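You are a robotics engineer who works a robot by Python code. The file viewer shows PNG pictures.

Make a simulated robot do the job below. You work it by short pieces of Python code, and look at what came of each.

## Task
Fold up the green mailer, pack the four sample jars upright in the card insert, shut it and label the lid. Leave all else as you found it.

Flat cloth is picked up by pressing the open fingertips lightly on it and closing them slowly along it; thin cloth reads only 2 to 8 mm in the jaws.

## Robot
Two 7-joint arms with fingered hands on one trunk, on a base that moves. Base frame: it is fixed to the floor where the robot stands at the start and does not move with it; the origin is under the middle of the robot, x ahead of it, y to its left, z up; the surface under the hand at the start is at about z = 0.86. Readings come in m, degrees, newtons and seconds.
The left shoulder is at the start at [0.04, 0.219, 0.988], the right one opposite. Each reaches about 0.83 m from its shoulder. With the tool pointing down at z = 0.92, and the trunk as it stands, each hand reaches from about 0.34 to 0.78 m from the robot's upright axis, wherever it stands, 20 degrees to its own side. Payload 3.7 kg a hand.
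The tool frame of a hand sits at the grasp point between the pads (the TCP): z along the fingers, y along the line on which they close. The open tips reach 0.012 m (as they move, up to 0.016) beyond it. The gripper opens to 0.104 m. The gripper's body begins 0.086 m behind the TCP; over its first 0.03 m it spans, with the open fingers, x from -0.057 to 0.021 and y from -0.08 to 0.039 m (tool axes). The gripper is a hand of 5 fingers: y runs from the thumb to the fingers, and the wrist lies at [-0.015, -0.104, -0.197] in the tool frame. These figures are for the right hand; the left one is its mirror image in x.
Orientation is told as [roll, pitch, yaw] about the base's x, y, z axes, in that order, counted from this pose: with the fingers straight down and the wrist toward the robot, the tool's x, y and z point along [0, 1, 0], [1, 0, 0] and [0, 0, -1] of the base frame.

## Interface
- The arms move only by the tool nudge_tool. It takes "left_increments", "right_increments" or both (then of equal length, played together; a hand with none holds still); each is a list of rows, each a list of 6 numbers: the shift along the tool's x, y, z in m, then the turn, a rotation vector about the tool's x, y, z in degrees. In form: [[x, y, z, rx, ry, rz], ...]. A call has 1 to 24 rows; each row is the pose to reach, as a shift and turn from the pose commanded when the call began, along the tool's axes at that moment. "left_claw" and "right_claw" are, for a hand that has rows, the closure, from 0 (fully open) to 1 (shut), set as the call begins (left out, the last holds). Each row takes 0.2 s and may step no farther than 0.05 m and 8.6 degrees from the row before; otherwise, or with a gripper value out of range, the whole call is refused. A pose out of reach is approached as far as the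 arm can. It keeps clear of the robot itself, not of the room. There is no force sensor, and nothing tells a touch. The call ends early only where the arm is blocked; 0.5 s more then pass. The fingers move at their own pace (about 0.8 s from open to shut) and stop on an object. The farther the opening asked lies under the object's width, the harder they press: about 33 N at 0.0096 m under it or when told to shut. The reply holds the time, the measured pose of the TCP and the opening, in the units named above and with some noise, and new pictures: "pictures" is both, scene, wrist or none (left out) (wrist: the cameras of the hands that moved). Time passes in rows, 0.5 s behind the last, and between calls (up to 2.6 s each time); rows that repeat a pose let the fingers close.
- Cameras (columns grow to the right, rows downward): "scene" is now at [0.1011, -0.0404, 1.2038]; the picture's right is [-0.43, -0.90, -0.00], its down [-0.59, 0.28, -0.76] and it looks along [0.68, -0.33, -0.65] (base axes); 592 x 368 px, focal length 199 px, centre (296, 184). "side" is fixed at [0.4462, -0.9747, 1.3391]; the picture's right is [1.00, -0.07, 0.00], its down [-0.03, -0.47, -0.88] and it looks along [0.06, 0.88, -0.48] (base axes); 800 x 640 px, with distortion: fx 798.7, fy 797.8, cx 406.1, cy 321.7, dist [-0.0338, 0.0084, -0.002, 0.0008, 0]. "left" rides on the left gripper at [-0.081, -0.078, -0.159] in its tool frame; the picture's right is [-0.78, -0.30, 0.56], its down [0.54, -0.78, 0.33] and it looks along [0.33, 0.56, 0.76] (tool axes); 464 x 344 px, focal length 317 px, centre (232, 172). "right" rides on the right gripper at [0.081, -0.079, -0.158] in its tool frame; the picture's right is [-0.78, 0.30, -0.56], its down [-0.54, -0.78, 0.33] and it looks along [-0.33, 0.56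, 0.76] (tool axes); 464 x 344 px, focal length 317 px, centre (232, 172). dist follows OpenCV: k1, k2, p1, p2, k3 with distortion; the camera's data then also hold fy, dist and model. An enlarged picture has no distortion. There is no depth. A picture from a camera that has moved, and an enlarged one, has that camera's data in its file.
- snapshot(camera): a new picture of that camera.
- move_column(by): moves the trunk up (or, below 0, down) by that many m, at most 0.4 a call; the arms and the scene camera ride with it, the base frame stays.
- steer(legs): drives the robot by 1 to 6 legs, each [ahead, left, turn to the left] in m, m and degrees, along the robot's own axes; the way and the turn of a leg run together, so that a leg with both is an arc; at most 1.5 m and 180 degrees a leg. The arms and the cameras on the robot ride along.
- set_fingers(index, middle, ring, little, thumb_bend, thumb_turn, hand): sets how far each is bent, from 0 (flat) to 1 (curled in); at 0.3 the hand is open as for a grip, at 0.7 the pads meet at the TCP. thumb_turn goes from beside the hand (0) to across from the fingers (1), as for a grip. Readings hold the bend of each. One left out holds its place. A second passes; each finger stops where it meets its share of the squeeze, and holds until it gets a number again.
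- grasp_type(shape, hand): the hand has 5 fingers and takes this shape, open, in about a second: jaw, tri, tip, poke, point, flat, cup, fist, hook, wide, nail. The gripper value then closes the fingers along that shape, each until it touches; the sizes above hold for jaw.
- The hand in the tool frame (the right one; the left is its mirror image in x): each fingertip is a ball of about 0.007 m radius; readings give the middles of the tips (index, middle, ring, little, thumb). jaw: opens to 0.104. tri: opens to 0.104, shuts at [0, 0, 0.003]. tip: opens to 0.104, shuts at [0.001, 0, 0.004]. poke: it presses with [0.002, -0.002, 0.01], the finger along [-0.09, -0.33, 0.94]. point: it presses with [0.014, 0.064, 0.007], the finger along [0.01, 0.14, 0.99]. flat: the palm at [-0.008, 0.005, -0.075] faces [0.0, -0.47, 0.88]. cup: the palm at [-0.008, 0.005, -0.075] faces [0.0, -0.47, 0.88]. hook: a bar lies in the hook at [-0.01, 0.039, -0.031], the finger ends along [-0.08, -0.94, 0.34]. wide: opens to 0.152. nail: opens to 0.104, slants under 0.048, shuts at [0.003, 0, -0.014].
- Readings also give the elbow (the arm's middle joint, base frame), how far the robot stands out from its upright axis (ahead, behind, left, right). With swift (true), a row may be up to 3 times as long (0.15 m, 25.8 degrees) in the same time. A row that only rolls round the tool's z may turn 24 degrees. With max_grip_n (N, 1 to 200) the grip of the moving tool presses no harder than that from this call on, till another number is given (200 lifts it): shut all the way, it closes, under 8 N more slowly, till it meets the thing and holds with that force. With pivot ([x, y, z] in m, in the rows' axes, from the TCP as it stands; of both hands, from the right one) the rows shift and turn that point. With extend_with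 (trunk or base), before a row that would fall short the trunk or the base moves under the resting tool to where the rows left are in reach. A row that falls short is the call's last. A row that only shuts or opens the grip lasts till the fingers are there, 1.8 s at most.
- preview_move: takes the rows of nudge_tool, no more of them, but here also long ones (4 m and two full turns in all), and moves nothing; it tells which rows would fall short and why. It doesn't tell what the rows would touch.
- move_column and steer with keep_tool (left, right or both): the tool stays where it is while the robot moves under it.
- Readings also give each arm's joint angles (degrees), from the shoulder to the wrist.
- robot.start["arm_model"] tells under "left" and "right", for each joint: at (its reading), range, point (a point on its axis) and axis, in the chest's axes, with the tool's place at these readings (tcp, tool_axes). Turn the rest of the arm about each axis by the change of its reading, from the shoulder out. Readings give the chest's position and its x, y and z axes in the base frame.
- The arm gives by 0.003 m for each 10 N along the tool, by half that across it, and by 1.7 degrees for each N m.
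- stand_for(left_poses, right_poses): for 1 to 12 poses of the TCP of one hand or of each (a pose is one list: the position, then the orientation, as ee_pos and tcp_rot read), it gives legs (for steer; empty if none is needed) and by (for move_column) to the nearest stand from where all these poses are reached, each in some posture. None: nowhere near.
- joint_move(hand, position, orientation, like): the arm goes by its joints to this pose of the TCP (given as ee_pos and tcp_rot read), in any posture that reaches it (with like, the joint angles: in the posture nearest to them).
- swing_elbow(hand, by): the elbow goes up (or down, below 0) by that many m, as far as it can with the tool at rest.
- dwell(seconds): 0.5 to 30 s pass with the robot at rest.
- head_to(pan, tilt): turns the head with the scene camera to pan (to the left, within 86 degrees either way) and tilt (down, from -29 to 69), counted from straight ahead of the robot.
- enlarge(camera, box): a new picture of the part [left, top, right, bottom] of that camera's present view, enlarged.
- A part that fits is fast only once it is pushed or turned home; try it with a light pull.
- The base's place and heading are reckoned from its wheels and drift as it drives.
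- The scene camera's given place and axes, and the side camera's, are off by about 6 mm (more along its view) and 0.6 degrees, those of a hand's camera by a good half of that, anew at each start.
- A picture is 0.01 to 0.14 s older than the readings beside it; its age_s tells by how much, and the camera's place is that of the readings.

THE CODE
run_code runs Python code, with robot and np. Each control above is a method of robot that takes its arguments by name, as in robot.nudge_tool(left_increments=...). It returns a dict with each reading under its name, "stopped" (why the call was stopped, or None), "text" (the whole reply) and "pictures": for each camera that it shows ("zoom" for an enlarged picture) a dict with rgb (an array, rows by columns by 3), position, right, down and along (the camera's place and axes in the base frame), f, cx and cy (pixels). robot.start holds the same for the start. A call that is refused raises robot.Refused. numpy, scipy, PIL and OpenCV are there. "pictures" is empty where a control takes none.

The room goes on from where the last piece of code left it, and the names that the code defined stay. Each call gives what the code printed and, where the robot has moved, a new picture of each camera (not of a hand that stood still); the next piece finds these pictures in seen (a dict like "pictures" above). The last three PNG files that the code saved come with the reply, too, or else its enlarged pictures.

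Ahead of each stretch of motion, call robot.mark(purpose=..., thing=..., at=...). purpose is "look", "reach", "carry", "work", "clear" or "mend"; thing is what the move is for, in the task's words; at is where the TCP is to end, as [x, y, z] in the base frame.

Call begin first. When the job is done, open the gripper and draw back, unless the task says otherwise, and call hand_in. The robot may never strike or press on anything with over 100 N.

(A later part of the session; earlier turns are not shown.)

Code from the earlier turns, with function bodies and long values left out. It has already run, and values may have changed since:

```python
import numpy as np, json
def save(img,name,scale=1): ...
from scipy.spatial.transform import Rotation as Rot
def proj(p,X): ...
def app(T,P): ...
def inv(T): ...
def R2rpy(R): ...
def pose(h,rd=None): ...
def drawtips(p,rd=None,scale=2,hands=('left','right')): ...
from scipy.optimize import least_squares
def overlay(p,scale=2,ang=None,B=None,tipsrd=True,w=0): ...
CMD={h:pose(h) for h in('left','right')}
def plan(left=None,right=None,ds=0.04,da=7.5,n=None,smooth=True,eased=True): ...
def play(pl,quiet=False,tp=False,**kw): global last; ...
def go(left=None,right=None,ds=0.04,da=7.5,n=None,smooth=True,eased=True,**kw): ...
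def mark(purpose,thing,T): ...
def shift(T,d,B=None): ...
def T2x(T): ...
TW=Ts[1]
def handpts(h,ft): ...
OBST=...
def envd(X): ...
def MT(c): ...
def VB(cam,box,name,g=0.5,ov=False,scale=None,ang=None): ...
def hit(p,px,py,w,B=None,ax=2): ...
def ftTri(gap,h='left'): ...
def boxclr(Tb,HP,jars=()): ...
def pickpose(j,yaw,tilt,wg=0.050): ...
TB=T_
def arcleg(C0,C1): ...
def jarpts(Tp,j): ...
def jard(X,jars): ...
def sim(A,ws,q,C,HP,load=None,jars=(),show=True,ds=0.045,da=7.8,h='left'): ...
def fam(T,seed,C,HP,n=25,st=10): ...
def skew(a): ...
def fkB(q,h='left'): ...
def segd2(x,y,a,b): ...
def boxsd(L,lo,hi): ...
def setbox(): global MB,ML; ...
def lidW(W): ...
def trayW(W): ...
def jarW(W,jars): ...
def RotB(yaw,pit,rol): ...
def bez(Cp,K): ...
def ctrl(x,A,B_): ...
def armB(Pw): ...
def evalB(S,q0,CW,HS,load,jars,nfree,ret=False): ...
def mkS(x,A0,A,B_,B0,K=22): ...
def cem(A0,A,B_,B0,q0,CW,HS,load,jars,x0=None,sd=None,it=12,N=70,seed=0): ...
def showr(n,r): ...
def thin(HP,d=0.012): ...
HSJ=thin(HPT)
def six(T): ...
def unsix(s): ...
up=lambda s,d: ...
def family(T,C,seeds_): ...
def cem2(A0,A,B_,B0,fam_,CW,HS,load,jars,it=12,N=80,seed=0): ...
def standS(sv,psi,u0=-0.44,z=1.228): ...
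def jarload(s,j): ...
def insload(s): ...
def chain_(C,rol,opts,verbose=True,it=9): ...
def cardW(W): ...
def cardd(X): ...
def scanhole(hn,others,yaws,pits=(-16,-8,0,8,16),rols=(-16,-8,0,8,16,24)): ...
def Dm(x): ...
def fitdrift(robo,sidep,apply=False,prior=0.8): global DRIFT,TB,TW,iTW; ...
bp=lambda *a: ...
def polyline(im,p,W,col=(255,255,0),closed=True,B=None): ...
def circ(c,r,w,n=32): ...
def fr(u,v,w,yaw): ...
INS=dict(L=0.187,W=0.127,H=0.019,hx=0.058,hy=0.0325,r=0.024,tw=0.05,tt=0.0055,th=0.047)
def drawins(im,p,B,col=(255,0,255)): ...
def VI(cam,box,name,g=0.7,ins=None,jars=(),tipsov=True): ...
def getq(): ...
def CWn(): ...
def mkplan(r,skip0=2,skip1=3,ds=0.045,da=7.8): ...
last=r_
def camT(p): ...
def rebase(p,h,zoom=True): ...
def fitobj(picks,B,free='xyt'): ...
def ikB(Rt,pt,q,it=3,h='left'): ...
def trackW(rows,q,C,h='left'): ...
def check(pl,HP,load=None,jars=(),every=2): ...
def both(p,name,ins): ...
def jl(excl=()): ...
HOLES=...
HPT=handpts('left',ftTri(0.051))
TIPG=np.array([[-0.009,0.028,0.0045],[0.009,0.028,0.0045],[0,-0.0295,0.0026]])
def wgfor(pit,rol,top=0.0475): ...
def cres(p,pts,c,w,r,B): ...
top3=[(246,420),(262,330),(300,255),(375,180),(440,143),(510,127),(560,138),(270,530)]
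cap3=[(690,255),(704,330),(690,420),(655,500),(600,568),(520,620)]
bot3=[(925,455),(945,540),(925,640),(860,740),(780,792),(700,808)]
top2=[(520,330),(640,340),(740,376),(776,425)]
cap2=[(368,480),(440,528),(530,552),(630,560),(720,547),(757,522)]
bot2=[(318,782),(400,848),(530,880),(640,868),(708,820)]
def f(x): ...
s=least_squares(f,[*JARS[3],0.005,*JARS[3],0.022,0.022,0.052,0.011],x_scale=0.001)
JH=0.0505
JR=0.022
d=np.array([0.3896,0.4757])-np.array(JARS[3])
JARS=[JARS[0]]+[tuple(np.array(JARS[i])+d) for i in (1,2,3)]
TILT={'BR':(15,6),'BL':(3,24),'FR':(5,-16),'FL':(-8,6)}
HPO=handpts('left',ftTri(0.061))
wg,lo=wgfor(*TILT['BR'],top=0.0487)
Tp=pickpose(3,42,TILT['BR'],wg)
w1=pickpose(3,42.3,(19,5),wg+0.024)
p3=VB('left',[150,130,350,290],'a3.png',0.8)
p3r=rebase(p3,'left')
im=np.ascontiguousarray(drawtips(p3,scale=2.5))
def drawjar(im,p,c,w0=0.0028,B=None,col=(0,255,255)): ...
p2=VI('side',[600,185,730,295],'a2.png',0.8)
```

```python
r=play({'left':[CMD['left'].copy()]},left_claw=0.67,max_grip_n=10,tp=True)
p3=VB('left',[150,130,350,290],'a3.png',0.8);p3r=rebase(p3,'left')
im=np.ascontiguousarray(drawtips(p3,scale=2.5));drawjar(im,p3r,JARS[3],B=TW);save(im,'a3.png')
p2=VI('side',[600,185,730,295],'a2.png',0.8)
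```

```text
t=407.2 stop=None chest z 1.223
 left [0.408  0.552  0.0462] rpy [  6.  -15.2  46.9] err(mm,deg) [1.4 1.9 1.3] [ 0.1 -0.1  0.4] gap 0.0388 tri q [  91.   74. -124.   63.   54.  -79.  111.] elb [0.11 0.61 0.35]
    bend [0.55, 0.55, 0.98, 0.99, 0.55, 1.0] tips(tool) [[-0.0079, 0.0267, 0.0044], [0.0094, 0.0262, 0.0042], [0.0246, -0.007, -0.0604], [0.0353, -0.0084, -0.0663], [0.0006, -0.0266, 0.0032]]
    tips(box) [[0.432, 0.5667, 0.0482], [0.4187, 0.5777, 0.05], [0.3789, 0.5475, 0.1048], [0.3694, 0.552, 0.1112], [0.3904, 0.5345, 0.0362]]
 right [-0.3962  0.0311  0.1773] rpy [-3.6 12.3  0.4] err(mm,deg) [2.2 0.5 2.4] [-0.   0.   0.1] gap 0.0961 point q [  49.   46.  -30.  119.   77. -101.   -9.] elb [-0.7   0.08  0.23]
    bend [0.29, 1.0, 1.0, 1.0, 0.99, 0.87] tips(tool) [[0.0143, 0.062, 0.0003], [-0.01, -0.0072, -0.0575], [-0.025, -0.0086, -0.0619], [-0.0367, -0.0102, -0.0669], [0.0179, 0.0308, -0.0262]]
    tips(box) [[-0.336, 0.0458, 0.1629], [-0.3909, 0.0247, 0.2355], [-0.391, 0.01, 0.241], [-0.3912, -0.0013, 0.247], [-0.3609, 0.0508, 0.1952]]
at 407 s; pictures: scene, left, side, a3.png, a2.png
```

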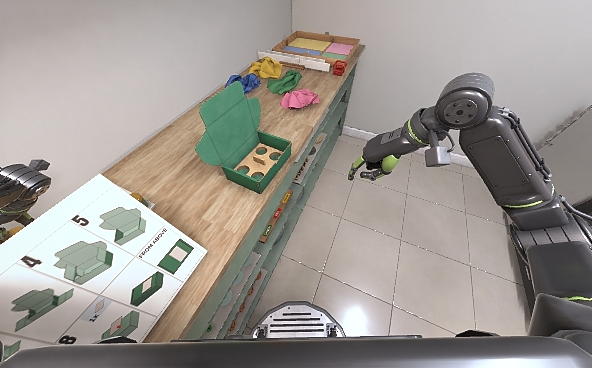

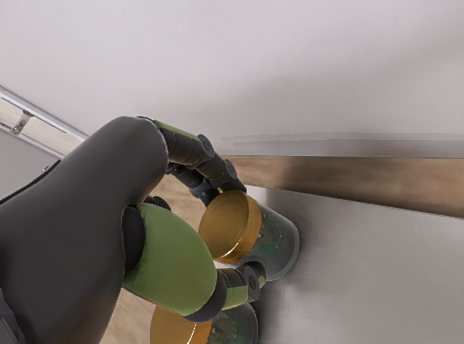

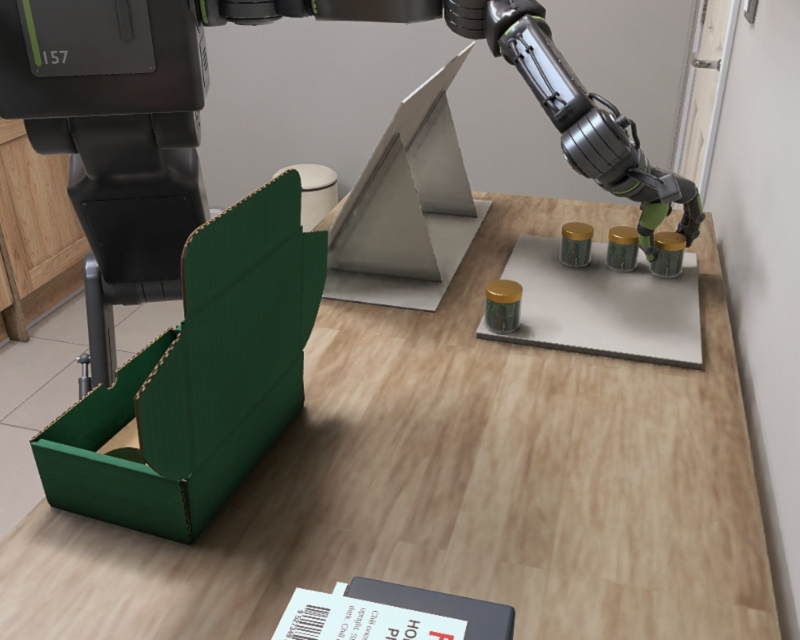

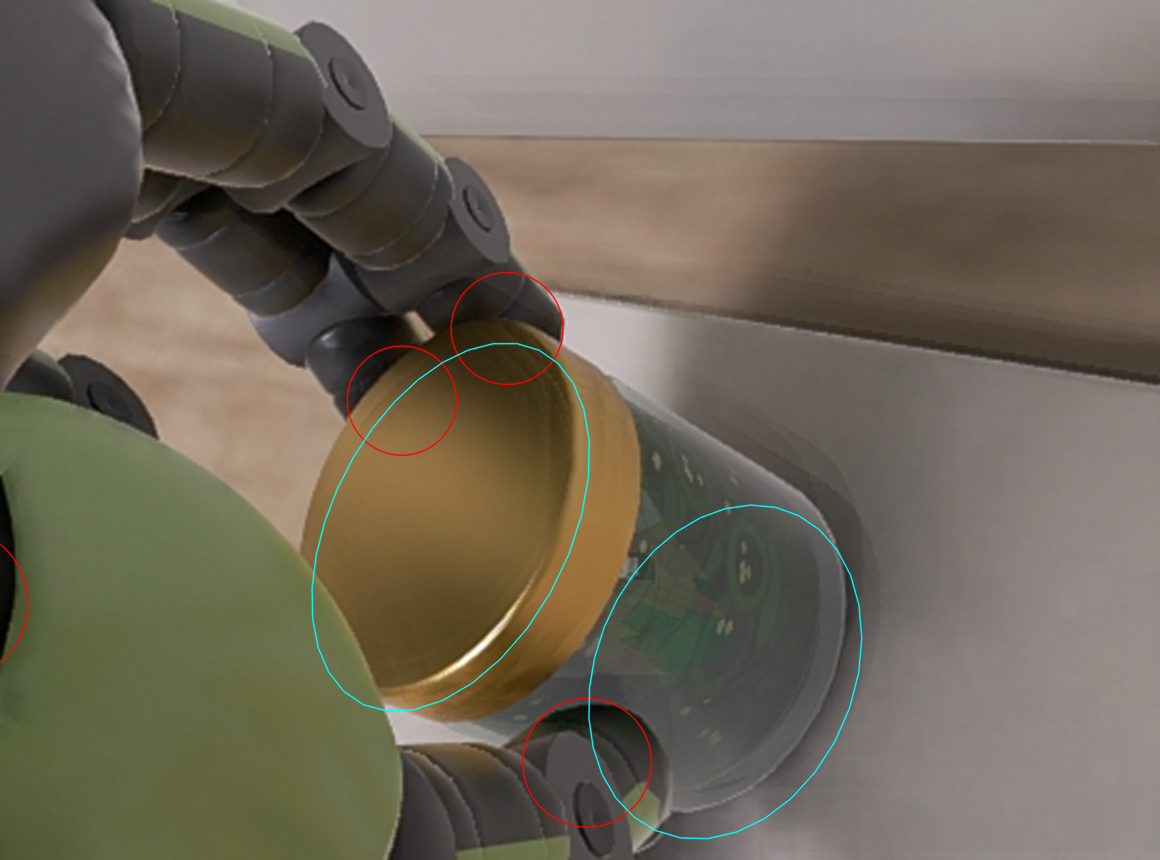

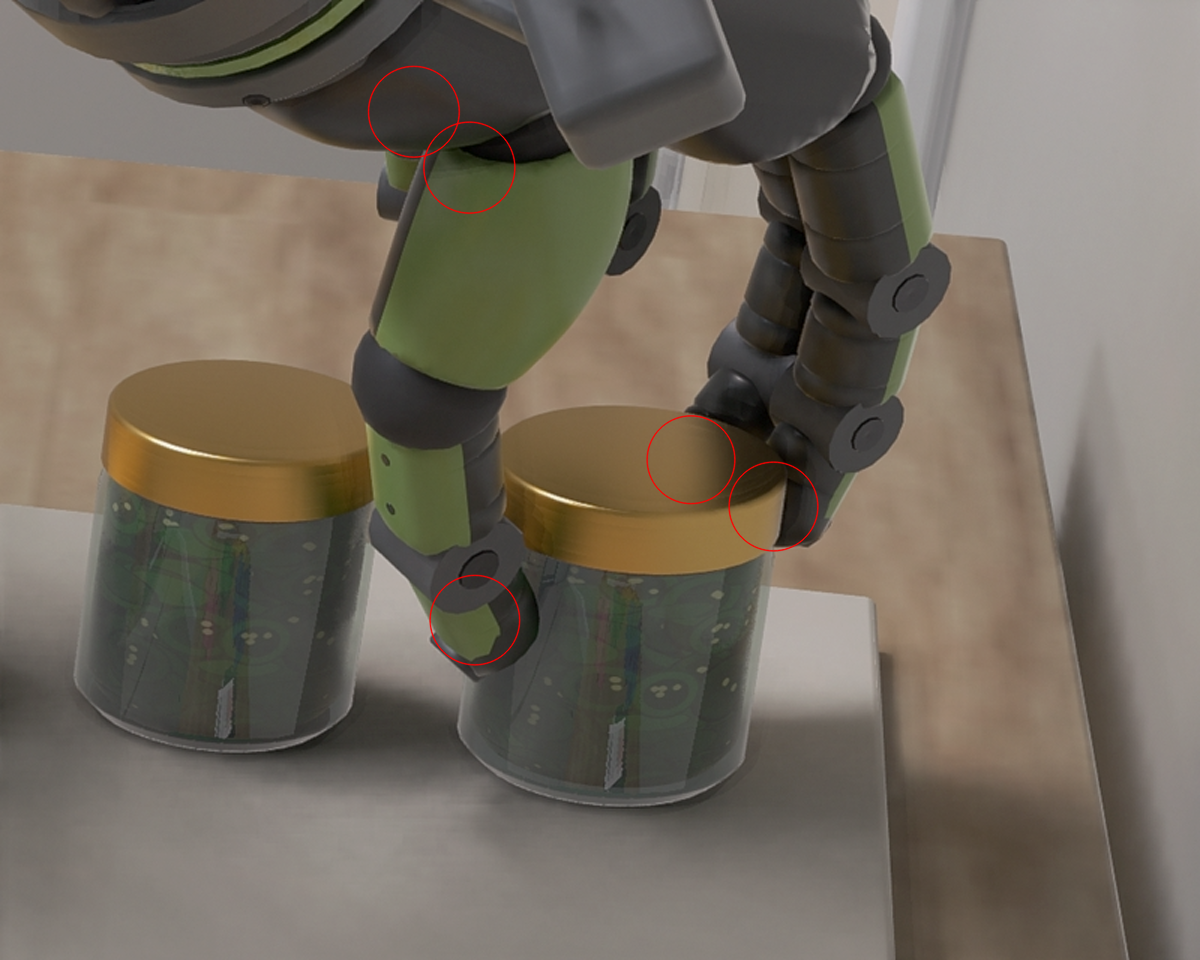

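```python
def fitjar(p,top,cap,bot,B,free='xyzrp',extra=None):
    """B: guess of the frame under the jar's middle"""
    def mk(x):
        d=dict(zip(free,x));D=np.eye(4);D[:3,3]=[d.get('x',0),d.get('y',0),d.get('z',0)]
        D[:3,:3]=Rot.from_euler('xy',[d.get('r',0),d.get('p',0)],degrees=True).as_matrix();return B@D
    c=np.zeros(2)
    def f(x):
        T=mk(x);o=[cres(p,pts,c,w,r_,T) for pts,w,r_ in((top,0.0497,0.0221),(cap,0.0394,0.0221),(bot,0,0.0218)) if len(pts)]
        return np.r_[np.concatenate(o),[x[i]/(0.012 if k in'xyz' else 12) for i,k in enumerate(free)]]
    s=least_squares(f,np.zeros(len(free)),loss='soft_l1',f_scale=0.4,x_scale=[.002 if k in'xyz' else 1 for k in free]);print(dict(zip(free,np.round(s.x,4).tolist())),'rms %.2f'%np.sqrt(np.mean(s.fun**2)));return mk(s.x)
top=[(305,530),(330,455),(375,385),(440,333),(490,318),(530,326)];cap=[(625,405),(640,480),(628,550),(590,635),(540,688),(480,718),(420,717)];bot=[(822,520),(845,585),(832,665),(790,740),(735,792),(690,810)]
Bj=TW@fr(*JARS[3],0.0028,0)
fitjar(p3r,top,cap,bot,Bj,'xyzrp');fitjar(p3r,top,cap,bot,Bj,'xyz');Tj=fitjar(p3r,top,cap,bot,Bj,'xy')
GJ=inv(CMD['left'])@Tj;print(np.round(GJ,4))
def placej(hn,yaw,dz=0.0,H=None):
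    """tool pose that stands the held jar upright in the hole"""
    h=HOLES[hn] if H is None else H
    T0=TB@fr(h[0],h[1],dz,0)@inv(GJ);e=np.degrees(np.arctan2(*(inv(TB)@T0)[[1,0],1]));
    T=TB@fr(h[0],h[1],dz,0)
    for _ in range(3):
        y=R2rpy((inv(TB)@T@inv(GJ))[:3,:3])[2];T=T@fr(0,0,0,yaw-y)
    return T@inv(GJ)
Tq=placej('BR',-46);print(np.round(six(Tq),3),np.round((inv(TB)@Tq)[:3,3],4),boxclr(inv(TB)@Tq,handpts('left',ftTri(0.047))))
for yw in(-40,-43,-46,-49,-52): print(yw,boxclr(inv(TB)@placej('BR',yw),handpts('left',ftTri(0.047))))
B0=six(CMD['left']);P0=six(Tq);P1=up(P0,0.078)
load=app(GJ,np.vstack([circ((0,0),0.022,w)[::max(1,len(circ((0,0),0.022,w))//6)] for w in(0,0.05)]));print(load.shape)
best=None
for sd in range(3):
    r=cem(B0,up(B0,0.03),P1,P0,getq(),CWn(),HSJ,load,jl([3]),it=14,N=70,seed=sd);showr('BR',r)
    if best is None or r['cost']<best['cost']: best=r
rg=best
```

```text
{'x': 0.0028, 'y': 0.0014, 'z': 0.0032, 'r': 1.1871, 'p': -1.6628} rms 0.29
{'x': 0.0019, 'y': 0.0009, 'z': 0.003} rms 0.49
{'x': 0.0026, 'y': 0.0039} rms 0.69
[[-0.6856  0.721   0.101  -0.0029]
 [ 0.7178  0.6463  0.2588 -0.0058]
 [ 0.1213  0.2499 -0.9606  0.0419]
 [ 0.      0.      0.      1.    ]]
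[ -0.035  -0.098   0.042 -50.508  15.      6.   ] [ 0.0292 -0.0547  0.0421] (np.float64(0.00692092564151219), 'iwR', np.str_('index2'))
-40 (np.float64(0.006516569122550385), 'bw', np.str_('middle2'))
-43 (np.float64(0.007347697650849123), 'bw', np.str_('middle2'))
-46 (np.float64(0.00692092564151219), 'iwR', np.str_('index2'))
-49 (np.float64(0.006380299035117656), 'iwR', np.str_('index2'))
-52 (np.float64(0.005918132408265098), 'iwR', np.str_('index2'))
(14, 3)
BR      cost 28.5 rows 22.4 aC 29 aL 56 hC 9/22 mg 15 E 0.0 rate 9 J4 113 J6 60 top 0.29 q [  87   12 -117   63   40  -60   94]
BR      cost 29.0 rows 23.8 aC 29 aL 56 hC 9/26 mg 19 E 0.0 rate 8 J4 91 J6 60 top 0.34 q [  87   12 -117   63   40  -60   94]
BR      cost 29.8 rows 23.8 aC 29 aL 56 hC 9/43 mg 13 E 0.0 rate 10 J4 113 J6 60 top 0.35 q [  86   12 -116   63   39  -60   93]
at 407 s; pictures: none, as the robot has not moved
```

```python
def fullplan(r,skip1=3,k0=1):
    S=r['S'][k0:len(r['S'])-skip1]
    for ds,da in((0.045,7.8),(0.047,8.1),(0.0485,8.35)):
        pl=plan(left=[unsix(s) for s in S],ds=ds,da=da)
        if len(pl['left'])<=24: break
    return pl
pl=fullplan(rg);check(pl,HPT,load,jl([3]),every=3)
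mark('carry','sample jar',Tq)
r=play(pl,tp=True)
p3=VB('left',[100,100,400,325],'a3.png',0.7);p3r=rebase(p3,'left')
TIb=TB@fr(0.0015,0.0005,0,-90)
im=np.ascontiguousarray(overlay(p3r,2.5,tipsrd=False));drawins(im,p3r,TIb);drawjar(im,p3r,(0,0),0,CMD['left']@GJ);save(im,'a3.png')
p1=VB('scene',[215,115,305,185],'a1.png',0.7);im=np.ascontiguousarray(overlay(p1,2,tipsrd=False));drawins(im,p1,TIb);drawjar(im,p1,(0,0),0,CMD['left']@GJ);save(im,'a1.png')
```

```text
[ 0.389  0.475  0.065 42.    15.     6.   ] [  94   76 -123   66   52  -82  110] [ 32 310 174 312  24  16 265 496  16] e0
[ 0.377  0.369  0.126 28.031 15.     6.   ] [ 102   71 -121   71   48  -86  101] [ 49 250 137 252  26 112 268 411  83] e0
[ 0.315  0.276  0.19  11.495 15.     6.   ] [ 111   67 -119   85   47  -91   95] [ 70 205 101 193  24 131 243 307 122] e0
[ 0.218  0.212  0.246 -4.018 15.     6.   ] [ 119   63 -118  101   51  -97   94] [ 94 177 110 130  18 172 162 193 147] e0
[  0.105   0.161   0.281 -18.316  15.      6.   ] [ 124   54 -116  111   58 -100   97] [124 173 117 109  15 242 125  89 203] e0
[ -0.002   0.091   0.278 -32.519  15.      6.   ] [ 120   39 -111  111   61  -97  100] [146 181 182  34  18 312 191  38 280] e0
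[ -0.045  -0.012   0.218 -44.126  15.      6.   ] [ 109   25 -113   95   54  -83   96] [134 140 276  38  32 364 294  49 344] e0
[ -0.036  -0.094   0.135 -50.173  15.      6.   ] [  97   16 -115   72   48  -66   89] [ 96  96 292  17  32 381 373  26 385] e0
[ -0.035  -0.098   0.12  -50.508  15.      6.   ] [  95   15 -115   70   47  -64   89] [ 91  92 291  14  32 379 378  23 387] e0
23 rows; min armC,armB,hC,hB,mg,hJ,ldC,ldB,ldJ [ 32  92  99  14  15  16 125  23  16]
t=412.9 stop=None chest z 1.225
 left [ 0.032  -0.0536  0.125 ] rpy [  5.9 -15.1 -45.9] err(mm,deg) [2.8 1.1 4.9] [-0.1 -0.   0.1] gap 0.0378 tri q [  92.   18. -109.   72.   42.  -67.   86.] elb [0.02 0.32 0.37]
    bend [0.56, 0.56, 1.0, 1.0, 0.55, 1.0] tips(tool) [[-0.0092, 0.0264, 0.0038], [0.0094, 0.0262, 0.0042], [0.0249, -0.005, -0.0649], [0.0376, -0.0048, -0.0709], [-0.0001, -0.026, 0.002]]
    tips(box) [[0.0443, -0.0789, 0.1273], [0.0572, -0.0656, 0.1287], [0.0294, -0.025, 0.1885], [0.0369, -0.0154, 0.1956], [0.0149, -0.0359, 0.1163]]
 right [-0.3984  0.0307  0.1772] rpy [-3.6 12.4  0.4] err(mm,deg) [0.  0.2 2.3] [-0.   0.1  0.1] gap 0.0961 point q [  49.   46.  -30.  120.   77. -101.   -9.] elb [-0.69  0.08  0.23]
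    bend [0.29, 1.0, 1.0, 1.0, 0.99, 0.87] tips(tool) [[0.0143, 0.062, 0.0003], [-0.01, -0.0072, -0.0575], [-0.025, -0.0086, -0.0619], [-0.0367, -0.0102, -0.0669], [0.0179, 0.0308, -0.0262]]
    tips(box) [[-0.3382, 0.0454, 0.1627], [-0.3929, 0.0244, 0.2354], [-0.393, 0.0097, 0.2409], [-0.3933, -0.0017, 0.2468], [-0.363, 0.0505, 0.195]]
at 413 s; pictures: scene, left, side, a3.png, a1.png
```

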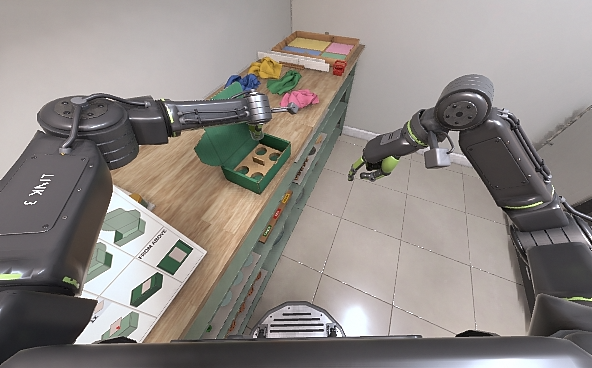

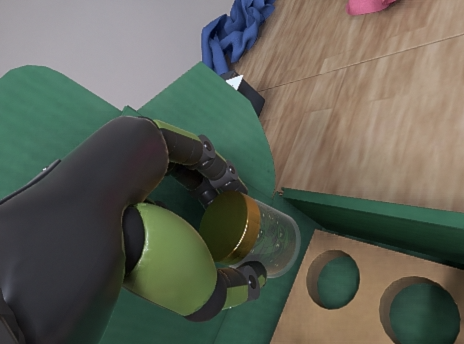

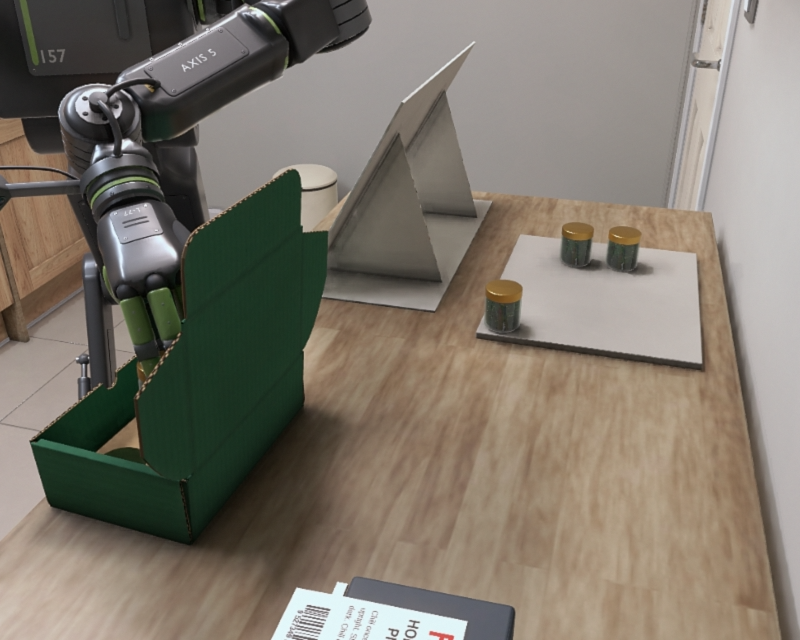

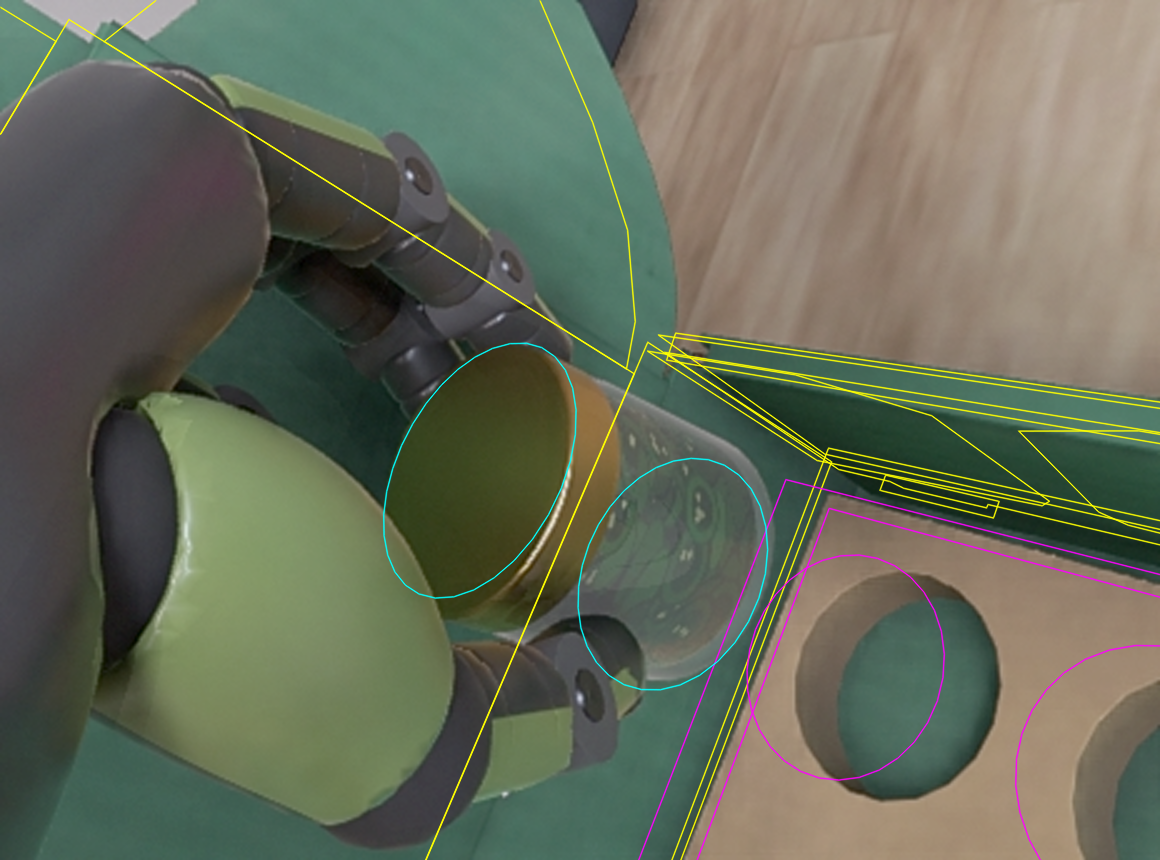

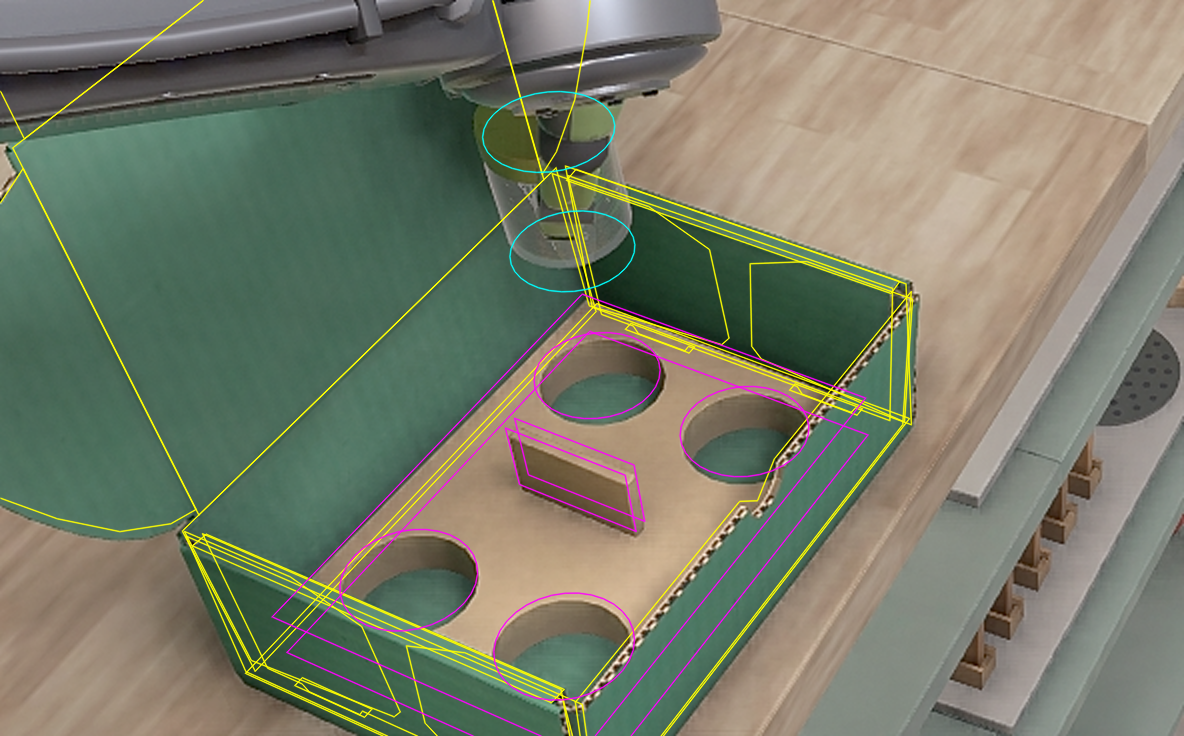

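```python
pj=VB('left',[185,180,325,290],'a1.png',0.6);pj=rebase(pj,'left')
ph=VB('left',[280,215,464,344],'a2.png',0.6);ph=rebase(ph,'left')
ps=VB('scene',[238,118,284,162],'a3.png',0.6)
```

```text
at 413 s; pictures: a1.png, a2.png, a3.png
```

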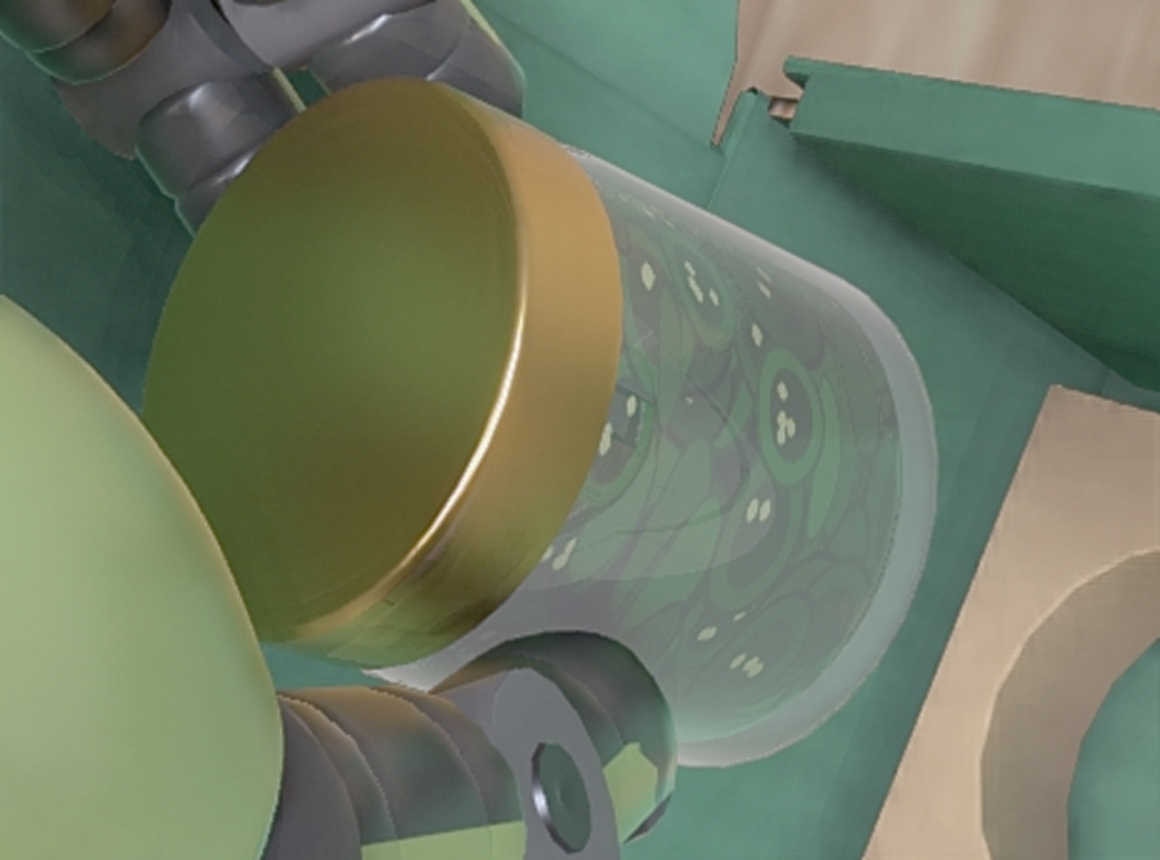

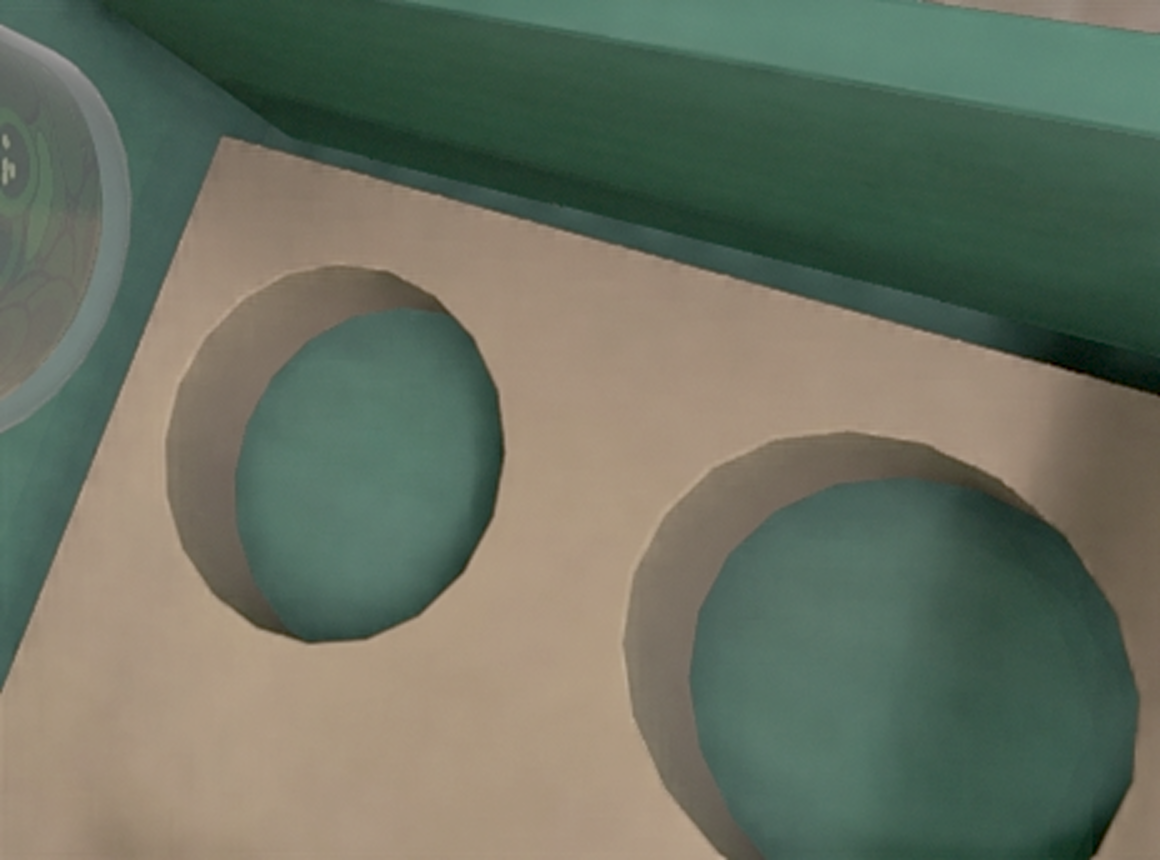

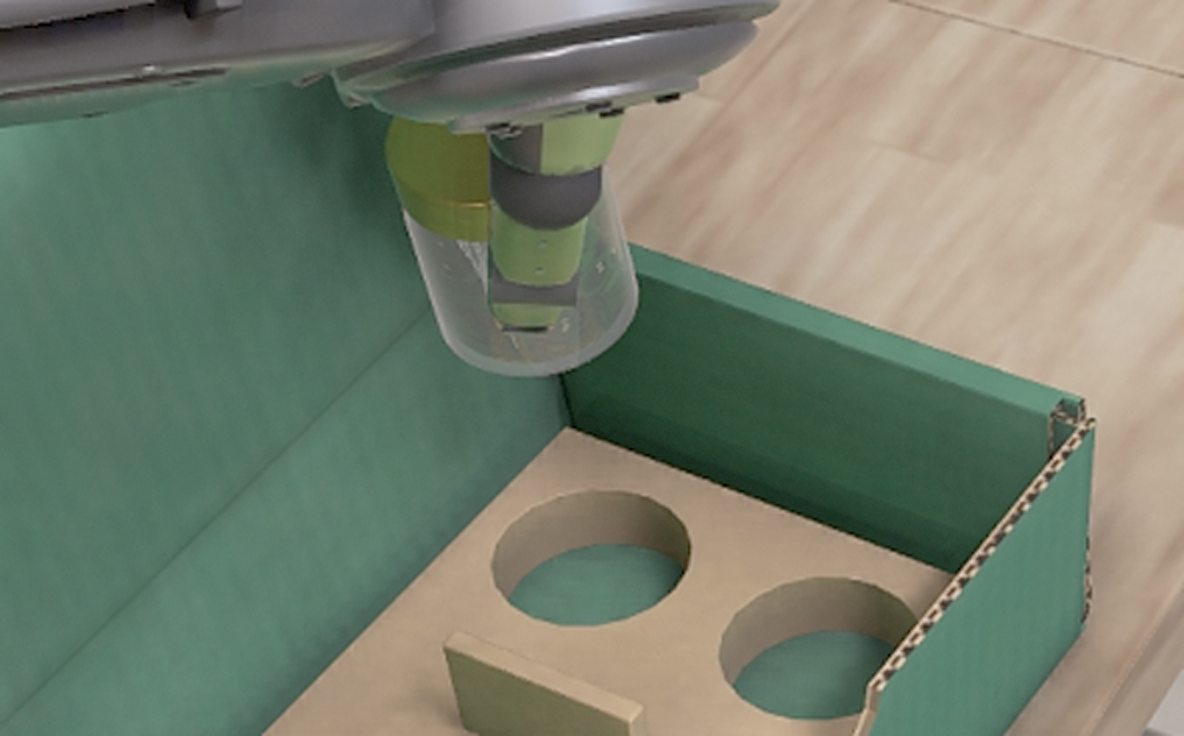

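```python
def Dx(x=0,y=0,z=0,t=0,r=0,p=0):
    D=np.eye(4);D[:3,3]=[x,y,z];D[:3,:3]=Rot.from_euler('xyz',[r,p,t],degrees=True).as_matrix();return D
HSG={'BR':(1,-1),'BL':(1,1),'FR':(-1,-1),'FL':(-1,1)}
def hc(hn): return np.array([HSG[hn][0]*INS['hy'],HSG[hn][1]*INS['hx']])
JW={'top':(0.0497,0.0221),'cap':(0.0394,0.0221),'bot':(0,0.0218)}
def joint(jobs,hobs,pobs,J0,I0,freer=False,sprior=0.005):
    """jobs: (p,kind,pts,cam); hobs: (p,hole,w,pts,cam); pobs: (p,px,py,X in the insert frame (box axes),cam)"""
    def mk(x): return J0@Dx(*x[:3],0,*x[3:5]),I0@Dx(*x[5:9],*x[13:15]),x[9],Dx(*x[10:13])
    def f(x):
        J,I,rh,S=mk(x);o=[];g=lambda cam,T:(S@T if cam=='s' else T);wt={'s':0.6,'h':1}
        for p,k,pts,cam in jobs: o.append(wt[cam]*cres(p,pts,np.zeros(2),*JW[k],g(cam,J)))
        for p,hn,w,pts,cam in hobs: o.append(wt[cam]*cres(p,pts,hc(hn),w,rh,g(cam,I)))
        for p,a,b,X,cam in pobs:
            X=app(g(cam,I),np.array(X,float));o.append(0.5*wt[cam]*(proj(p,X)[0]-np.array([a,b])/p['scale'])/p['f']*((X-p['position'])@p['along'])/0.001)
        return np.r_[np.concatenate(o)/0.3,x[:3]/0.006,x[3:5]/6,x[5:8]/0.01,x[8]/2,(x[9]-INS['r'])/(0.002 if freer else 0.00003),x[10:13]/sprior,x[13:15]/0.4]
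    s=least_squares(f,np.r_[np.zeros(9),INS['r'],np.zeros(5)],loss='soft_l1',x_scale=[.002]*3+[1,1]+[.002]*3+[1,.0005]+[.002]*3+[1,1])
    J,I,rh,S=mk(s.x);print('jar',np.round(s.x[:5],4),'ins',np.round(s.x[5:9],4),np.round(s.x[13:],2),'r %.4f'%rh,'scene',np.round(s.x[10:13],4),'rms %.2f'%(0.3*np.sqrt(np.mean(s.fun**2))))
    L=inv(I)@J;print(' jar in insert',np.round(L[:3,3],4),'axis',np.round(np.degrees(L[:2,2]),1));return J,I
jobs=[(pj,'top',[(143,412),(160,325),(200,232),(250,160),(310,103),(370,80),(420,82)],'h'),(pj,'cap',[(590,180),(617,260),(622,340),(600,445),(555,540),(495,610),(430,655),(375,666)],'h'),(pj,'bot',[(880,312),(920,372),(937,460),(925,560),(885,650),(830,720),(770,757),(715,767)],'h'),
 (ps,'bot',[(445,340),(480,366),(525,376),(570,370),(612,345),(635,312)],'s')]
H=INS['H']
hobs=[(ph,'BR',H,[(166,440),(180,380),(215,328),(260,289),(310,267),(350,265),(390,272),(435,298),(470,337),(495,388),(505,452),(494,512),(464,572),(420,613),(365,638),(310,643),(255,625),(210,590),(180,540),(167,490)],'h'),
 (ph,'BR',0,[(236,485),(245,425),(270,380),(305,343),(350,317),(400,308),(240,545),(262,595)],'h'),
 (ph,'FR',H,[(623,645),(632,572),(665,515),(712,470),(775,443),(850,432),(930,445),(1005,485),(1065,535),(1112,610),(1138,700),(1132,775),(635,715),(665,790)],'h'),
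 (ph,'FR',0,[(690,680),(700,610),(730,552),(775,512),(835,485),(905,478),(970,487),(698,745),(722,810)],'h'),
 (ps,'BR',H,[(492,565),(510,527),(550,500),(600,489),(650,497),(683,522),(691,550),(675,588),(635,615),(585,626),(535,617),(503,595)],'s'),
 (ps,'FR',H,[(720,655),(740,613),(785,585),(835,577),(880,587),(912,612),(735,692),(775,714),(820,719)],'s')]
pobs=[(ph,222,137,(INS['W']/2,-INS['L']/2,H),'h'),(ps,568,427,(INS['W']/2,-INS['L']/2,H),'s')]
I0=TB@fr(0.0015,0.0005,0,0);J0=CMD['left']@GJ
J,I=joint(jobs,hobs,pobs,J0,I0,True)
J,I=joint(jobs[:3],hobs[:4],pobs[:1],J0,I0,True)
J,I=joint(jobs,hobs,pobs,J0,I0,False)
print(hc('BR'))
```

```text
jar [ 0.0023 -0.004   0.0035  0.0009 -5.1022] ins [-0.0052 -0.0004 -0.0103 -0.8609] [ 0.06 -0.83] r 0.0239 scene [ 0.0064 -0.0078  0.001 ] rms 0.22
 jar in insert [ 0.036  -0.0594  0.0914] axis [0.6 5.1]
jar [ 0.0023 -0.0041  0.0036 -0.0574 -5.1481] ins [-0.0048 -0.0004 -0.011  -0.921 ] [-0.03 -1.12] r 0.0240 scene [ 0. -0. -0.] rms 0.22
 jar in insert [ 0.0361 -0.0595  0.0918] axis [0.9 5.1]
jar [ 0.0023 -0.0041  0.0036 -0.0094 -5.139 ] ins [-0.0055 -0.0004 -0.0099 -0.8021] [-0.02 -0.87] r 0.0238 scene [ 0.0062 -0.0065  0.0019] rms 0.29
 jar in insert [ 0.0362 -0.0596  0.091 ] axis [0.6 5.1]
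[ 0.0325 -0.058 ]
at 413 s; pictures: none, as the robot has not moved
```

```python
INS['r']=0.0239
J,I=joint(jobs,hobs,pobs,J0,I0,False)
GJ=inv(CMD['left'])@J
def levelI(I):
    x=T2x(inv(TB)@I);L=inv(TB)@I;c=app(L,np.r_[hc(HN),0]);T=fr(0,0,0,np.degrees(np.arctan2(L[1,0],L[0,0])));T[:3,3]=c-T[:3,:3]@np.r_[hc(HN),0];return TB@T
def tooljar(I,hn,dz,keep=0.0,dyaw=0,T=None):
    """tool pose with the held jar over the hole; keep: share of the jar's lean that is left"""
    T=CMD['left'] if T is None else T
    Jn=T@GJ;z=Jn[:3,2];n=TB[:3,2];ax=np.cross(z,n);ang=np.arcsin(np.linalg.norm(ax));Rr=Rot.from_rotvec(ax/np.linalg.norm(ax)*ang*(1-keep)).as_matrix()
    Jg=np.eye(4);Jg[:3,:3]=Rot.from_rotvec(n*np.radians(dyaw)).as_matrix()@Rr@Jn[:3,:3]
    Jg[:3,3]=app(I,np.r_[hc(hn),0])+n*dz;zz=Jg[:3,2];Jg[:3,3]-=0.006*(zz-n*(zz@n));return Jg@inv(GJ)
HN='BR';Il=levelI(I);BX=Il@inv(fr(0.0015,0.0005,0,0))
HPg=handpts('left',ftTri(0.040));HPr=handpts('left',ftTri(0.047))
for keep in(0,0.3,0.5):
  for dy in(-3,0,3,6):
    T=tooljar(Il,HN,0,keep,dy);print(keep,dy,np.round(six(T),3),[ (round(1e3*c[0],1),c[1],str(c[2])) for c in(boxclr(inv(BX)@T,HPg),boxclr(inv(BX)@T,HPr))],'low tip %.4f'%app(inv(BX)@T,TIPG)[:,2].min())
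```

```text
jar [ 0.0023 -0.004   0.0035  0.     -5.1049] ins [-0.0052 -0.0004 -0.0103 -0.8558] [ 0.05 -0.84] r 0.0239 scene [ 0.0064 -0.0077  0.0011] rms 0.22
 jar in insert [ 0.0361 -0.0594  0.0913] axis [0.6 5.1]
0 -3 [ -0.037  -0.1     0.029 -54.297  11.182   9.479] [(np.float64(4.6), 'iwR', 'index2'), (np.float64(3.1), 'iwR', 'index2')] low tip 0.0306
0 0 [ -0.037  -0.1     0.029 -51.297  11.182   9.479] [(np.float64(5.2), 'iwR', 'index2'), (np.float64(3.4), 'bw', 'middle2')] low tip 0.0306
0 3 [ -0.037  -0.1     0.029 -48.297  11.182   9.479] [(np.float64(4.3), 'bw', 'middle2'), (np.float64(2.4), 'bw', 'middle2')] low tip 0.0306
0 6 [ -0.037  -0.1     0.029 -45.297  11.182   9.479] [(np.float64(3.5), 'bw', 'middle2'), (np.float64(1.4), 'bw', 'middle2')] low tip 0.0306
0.3 -3 [ -0.037  -0.099   0.029 -54.086  12.332   8.447] [(np.float64(6.3), 'bw', 'middle2'), (np.float64(4.6), 'bw', 'middle2')] low tip 0.0300
0.3 0 [ -0.037  -0.099   0.029 -51.086  12.332   8.447] [(np.float64(5.4), 'bw', 'middle2'), (np.float64(3.5), 'bw', 'middle2')] low tip 0.0300
0.3 3 [ -0.037  -0.099   0.029 -48.086  12.332   8.447] [(np.float64(4.5), 'bw', 'middle2'), (np.float64(2.6), 'bw', 'middle2')] low tip 0.0300
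0.3 6 [ -0.037  -0.099   0.029 -45.086  12.332   8.447] [(np.float64(3.8), 'bw', 'middle2'), (np.float64(1.7), 'bw', 'middle2')] low tip 0.0300
0.5 -3 [ -0.037  -0.099   0.029 -53.934  13.097   7.753] [(np.float64(6.3), 'bw', 'middle2'), (np.float64(4.6), 'bw', 'middle2')] low tip 0.0295
0.5 0 [ -0.037  -0.099   0.029 -50.934  13.097   7.753] [(np.float64(5.4), 'bw', 'middle2'), (np.float64(3.6), 'bw', 'middle2')] low tip 0.0295
0.5 3 [ -0.037  -0.099   0.029 -47.934  13.097   7.753] [(np.float64(4.6), 'bw', 'middle2'), (np.float64(2.7), 'bw', 'middle2')] low tip 0.0295
0.5 6 [ -0.037  -0.099   0.029 -44.934  13.097   7.753] [(np.float64(3.9), 'bw', 'middle2'), (np.float64(1.9), 'bw', 'middle2')] low tip 0.0295
at 413 s; pictures: none, as the robot has not moved
```

```python
Tf=tooljar(Il,HN,0,0.3,-2);T1=shift(Tf,[0,0,0.024]);Tm=shift(Tf,[0,0,0.058])
mark('carry','sample jar',Tf)
r=go(left=[Tm,T1],ds=0.02,tp=True)
pj=VB('left',[185,175,345,300],'a1.png',0.6);pj=rebase(pj,'left')
ph=VB('left',[250,190,464,344],'a2.png',0.6);ph=rebase(ph,'left')
ps=VB('scene',[238,125,284,165],'a3.png',0.6)
```

```text
t=414.4 stop=None chest z 1.225
 left [ 0.0298 -0.0535  0.0583] rpy [  8.5 -12.3 -48.2] err(mm,deg) [2.6 2.2 5.4] [ 0.1 -0.   0.4] gap 0.0375 tri q [  86.   14. -111.   64.   41.  -62.   85.] elb [0.   0.31 0.33]
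    bend [0.56, 0.56, 1.0, 1.0, 0.55, 1.0] tips(tool) [[-0.0092, 0.0264, 0.0038], [0.0094, 0.0262, 0.0042], [0.0249, -0.005, -0.0649], [0.0376, -0.0048, -0.0709], [-0.0001, -0.026, 0.002]]
    tips(box) [[0.0413, -0.0793, 0.0589], [0.0546, -0.0664, 0.0612], [0.0281, -0.0291, 0.1235], [0.0358, -0.0202, 0.1312], [0.0133, -0.0348, 0.0508]]
 right [-0.3984  0.0307  0.1772] rpy [-3.6 12.4  0.4] err(mm,deg) [0.  0.2 2.3] [-0.   0.1  0.1] gap 0.0961 point q [  49.   46.  -30.  120.   77. -101.   -9.] elb [-0.69  0.08  0.23]
    bend [0.29, 1.0, 1.0, 1.0, 0.99, 0.87] tips(tool) [[0.0143, 0.062, 0.0003], [-0.01, -0.0072, -0.0575], [-0.025, -0.0086, -0.0619], [-0.0367, -0.0102, -0.0669], [0.0179, 0.0308, -0.0262]]
    tips(box) [[-0.3382, 0.0454, 0.1627], [-0.3929, 0.0244, 0.2354], [-0.393, 0.0097, 0.2409], [-0.3933, -0.0017, 0.2468], [-0.363, 0.0505, 0.195]]
at 414 s; pictures: scene, left, side, a1.png, a2.png, a3.png
```

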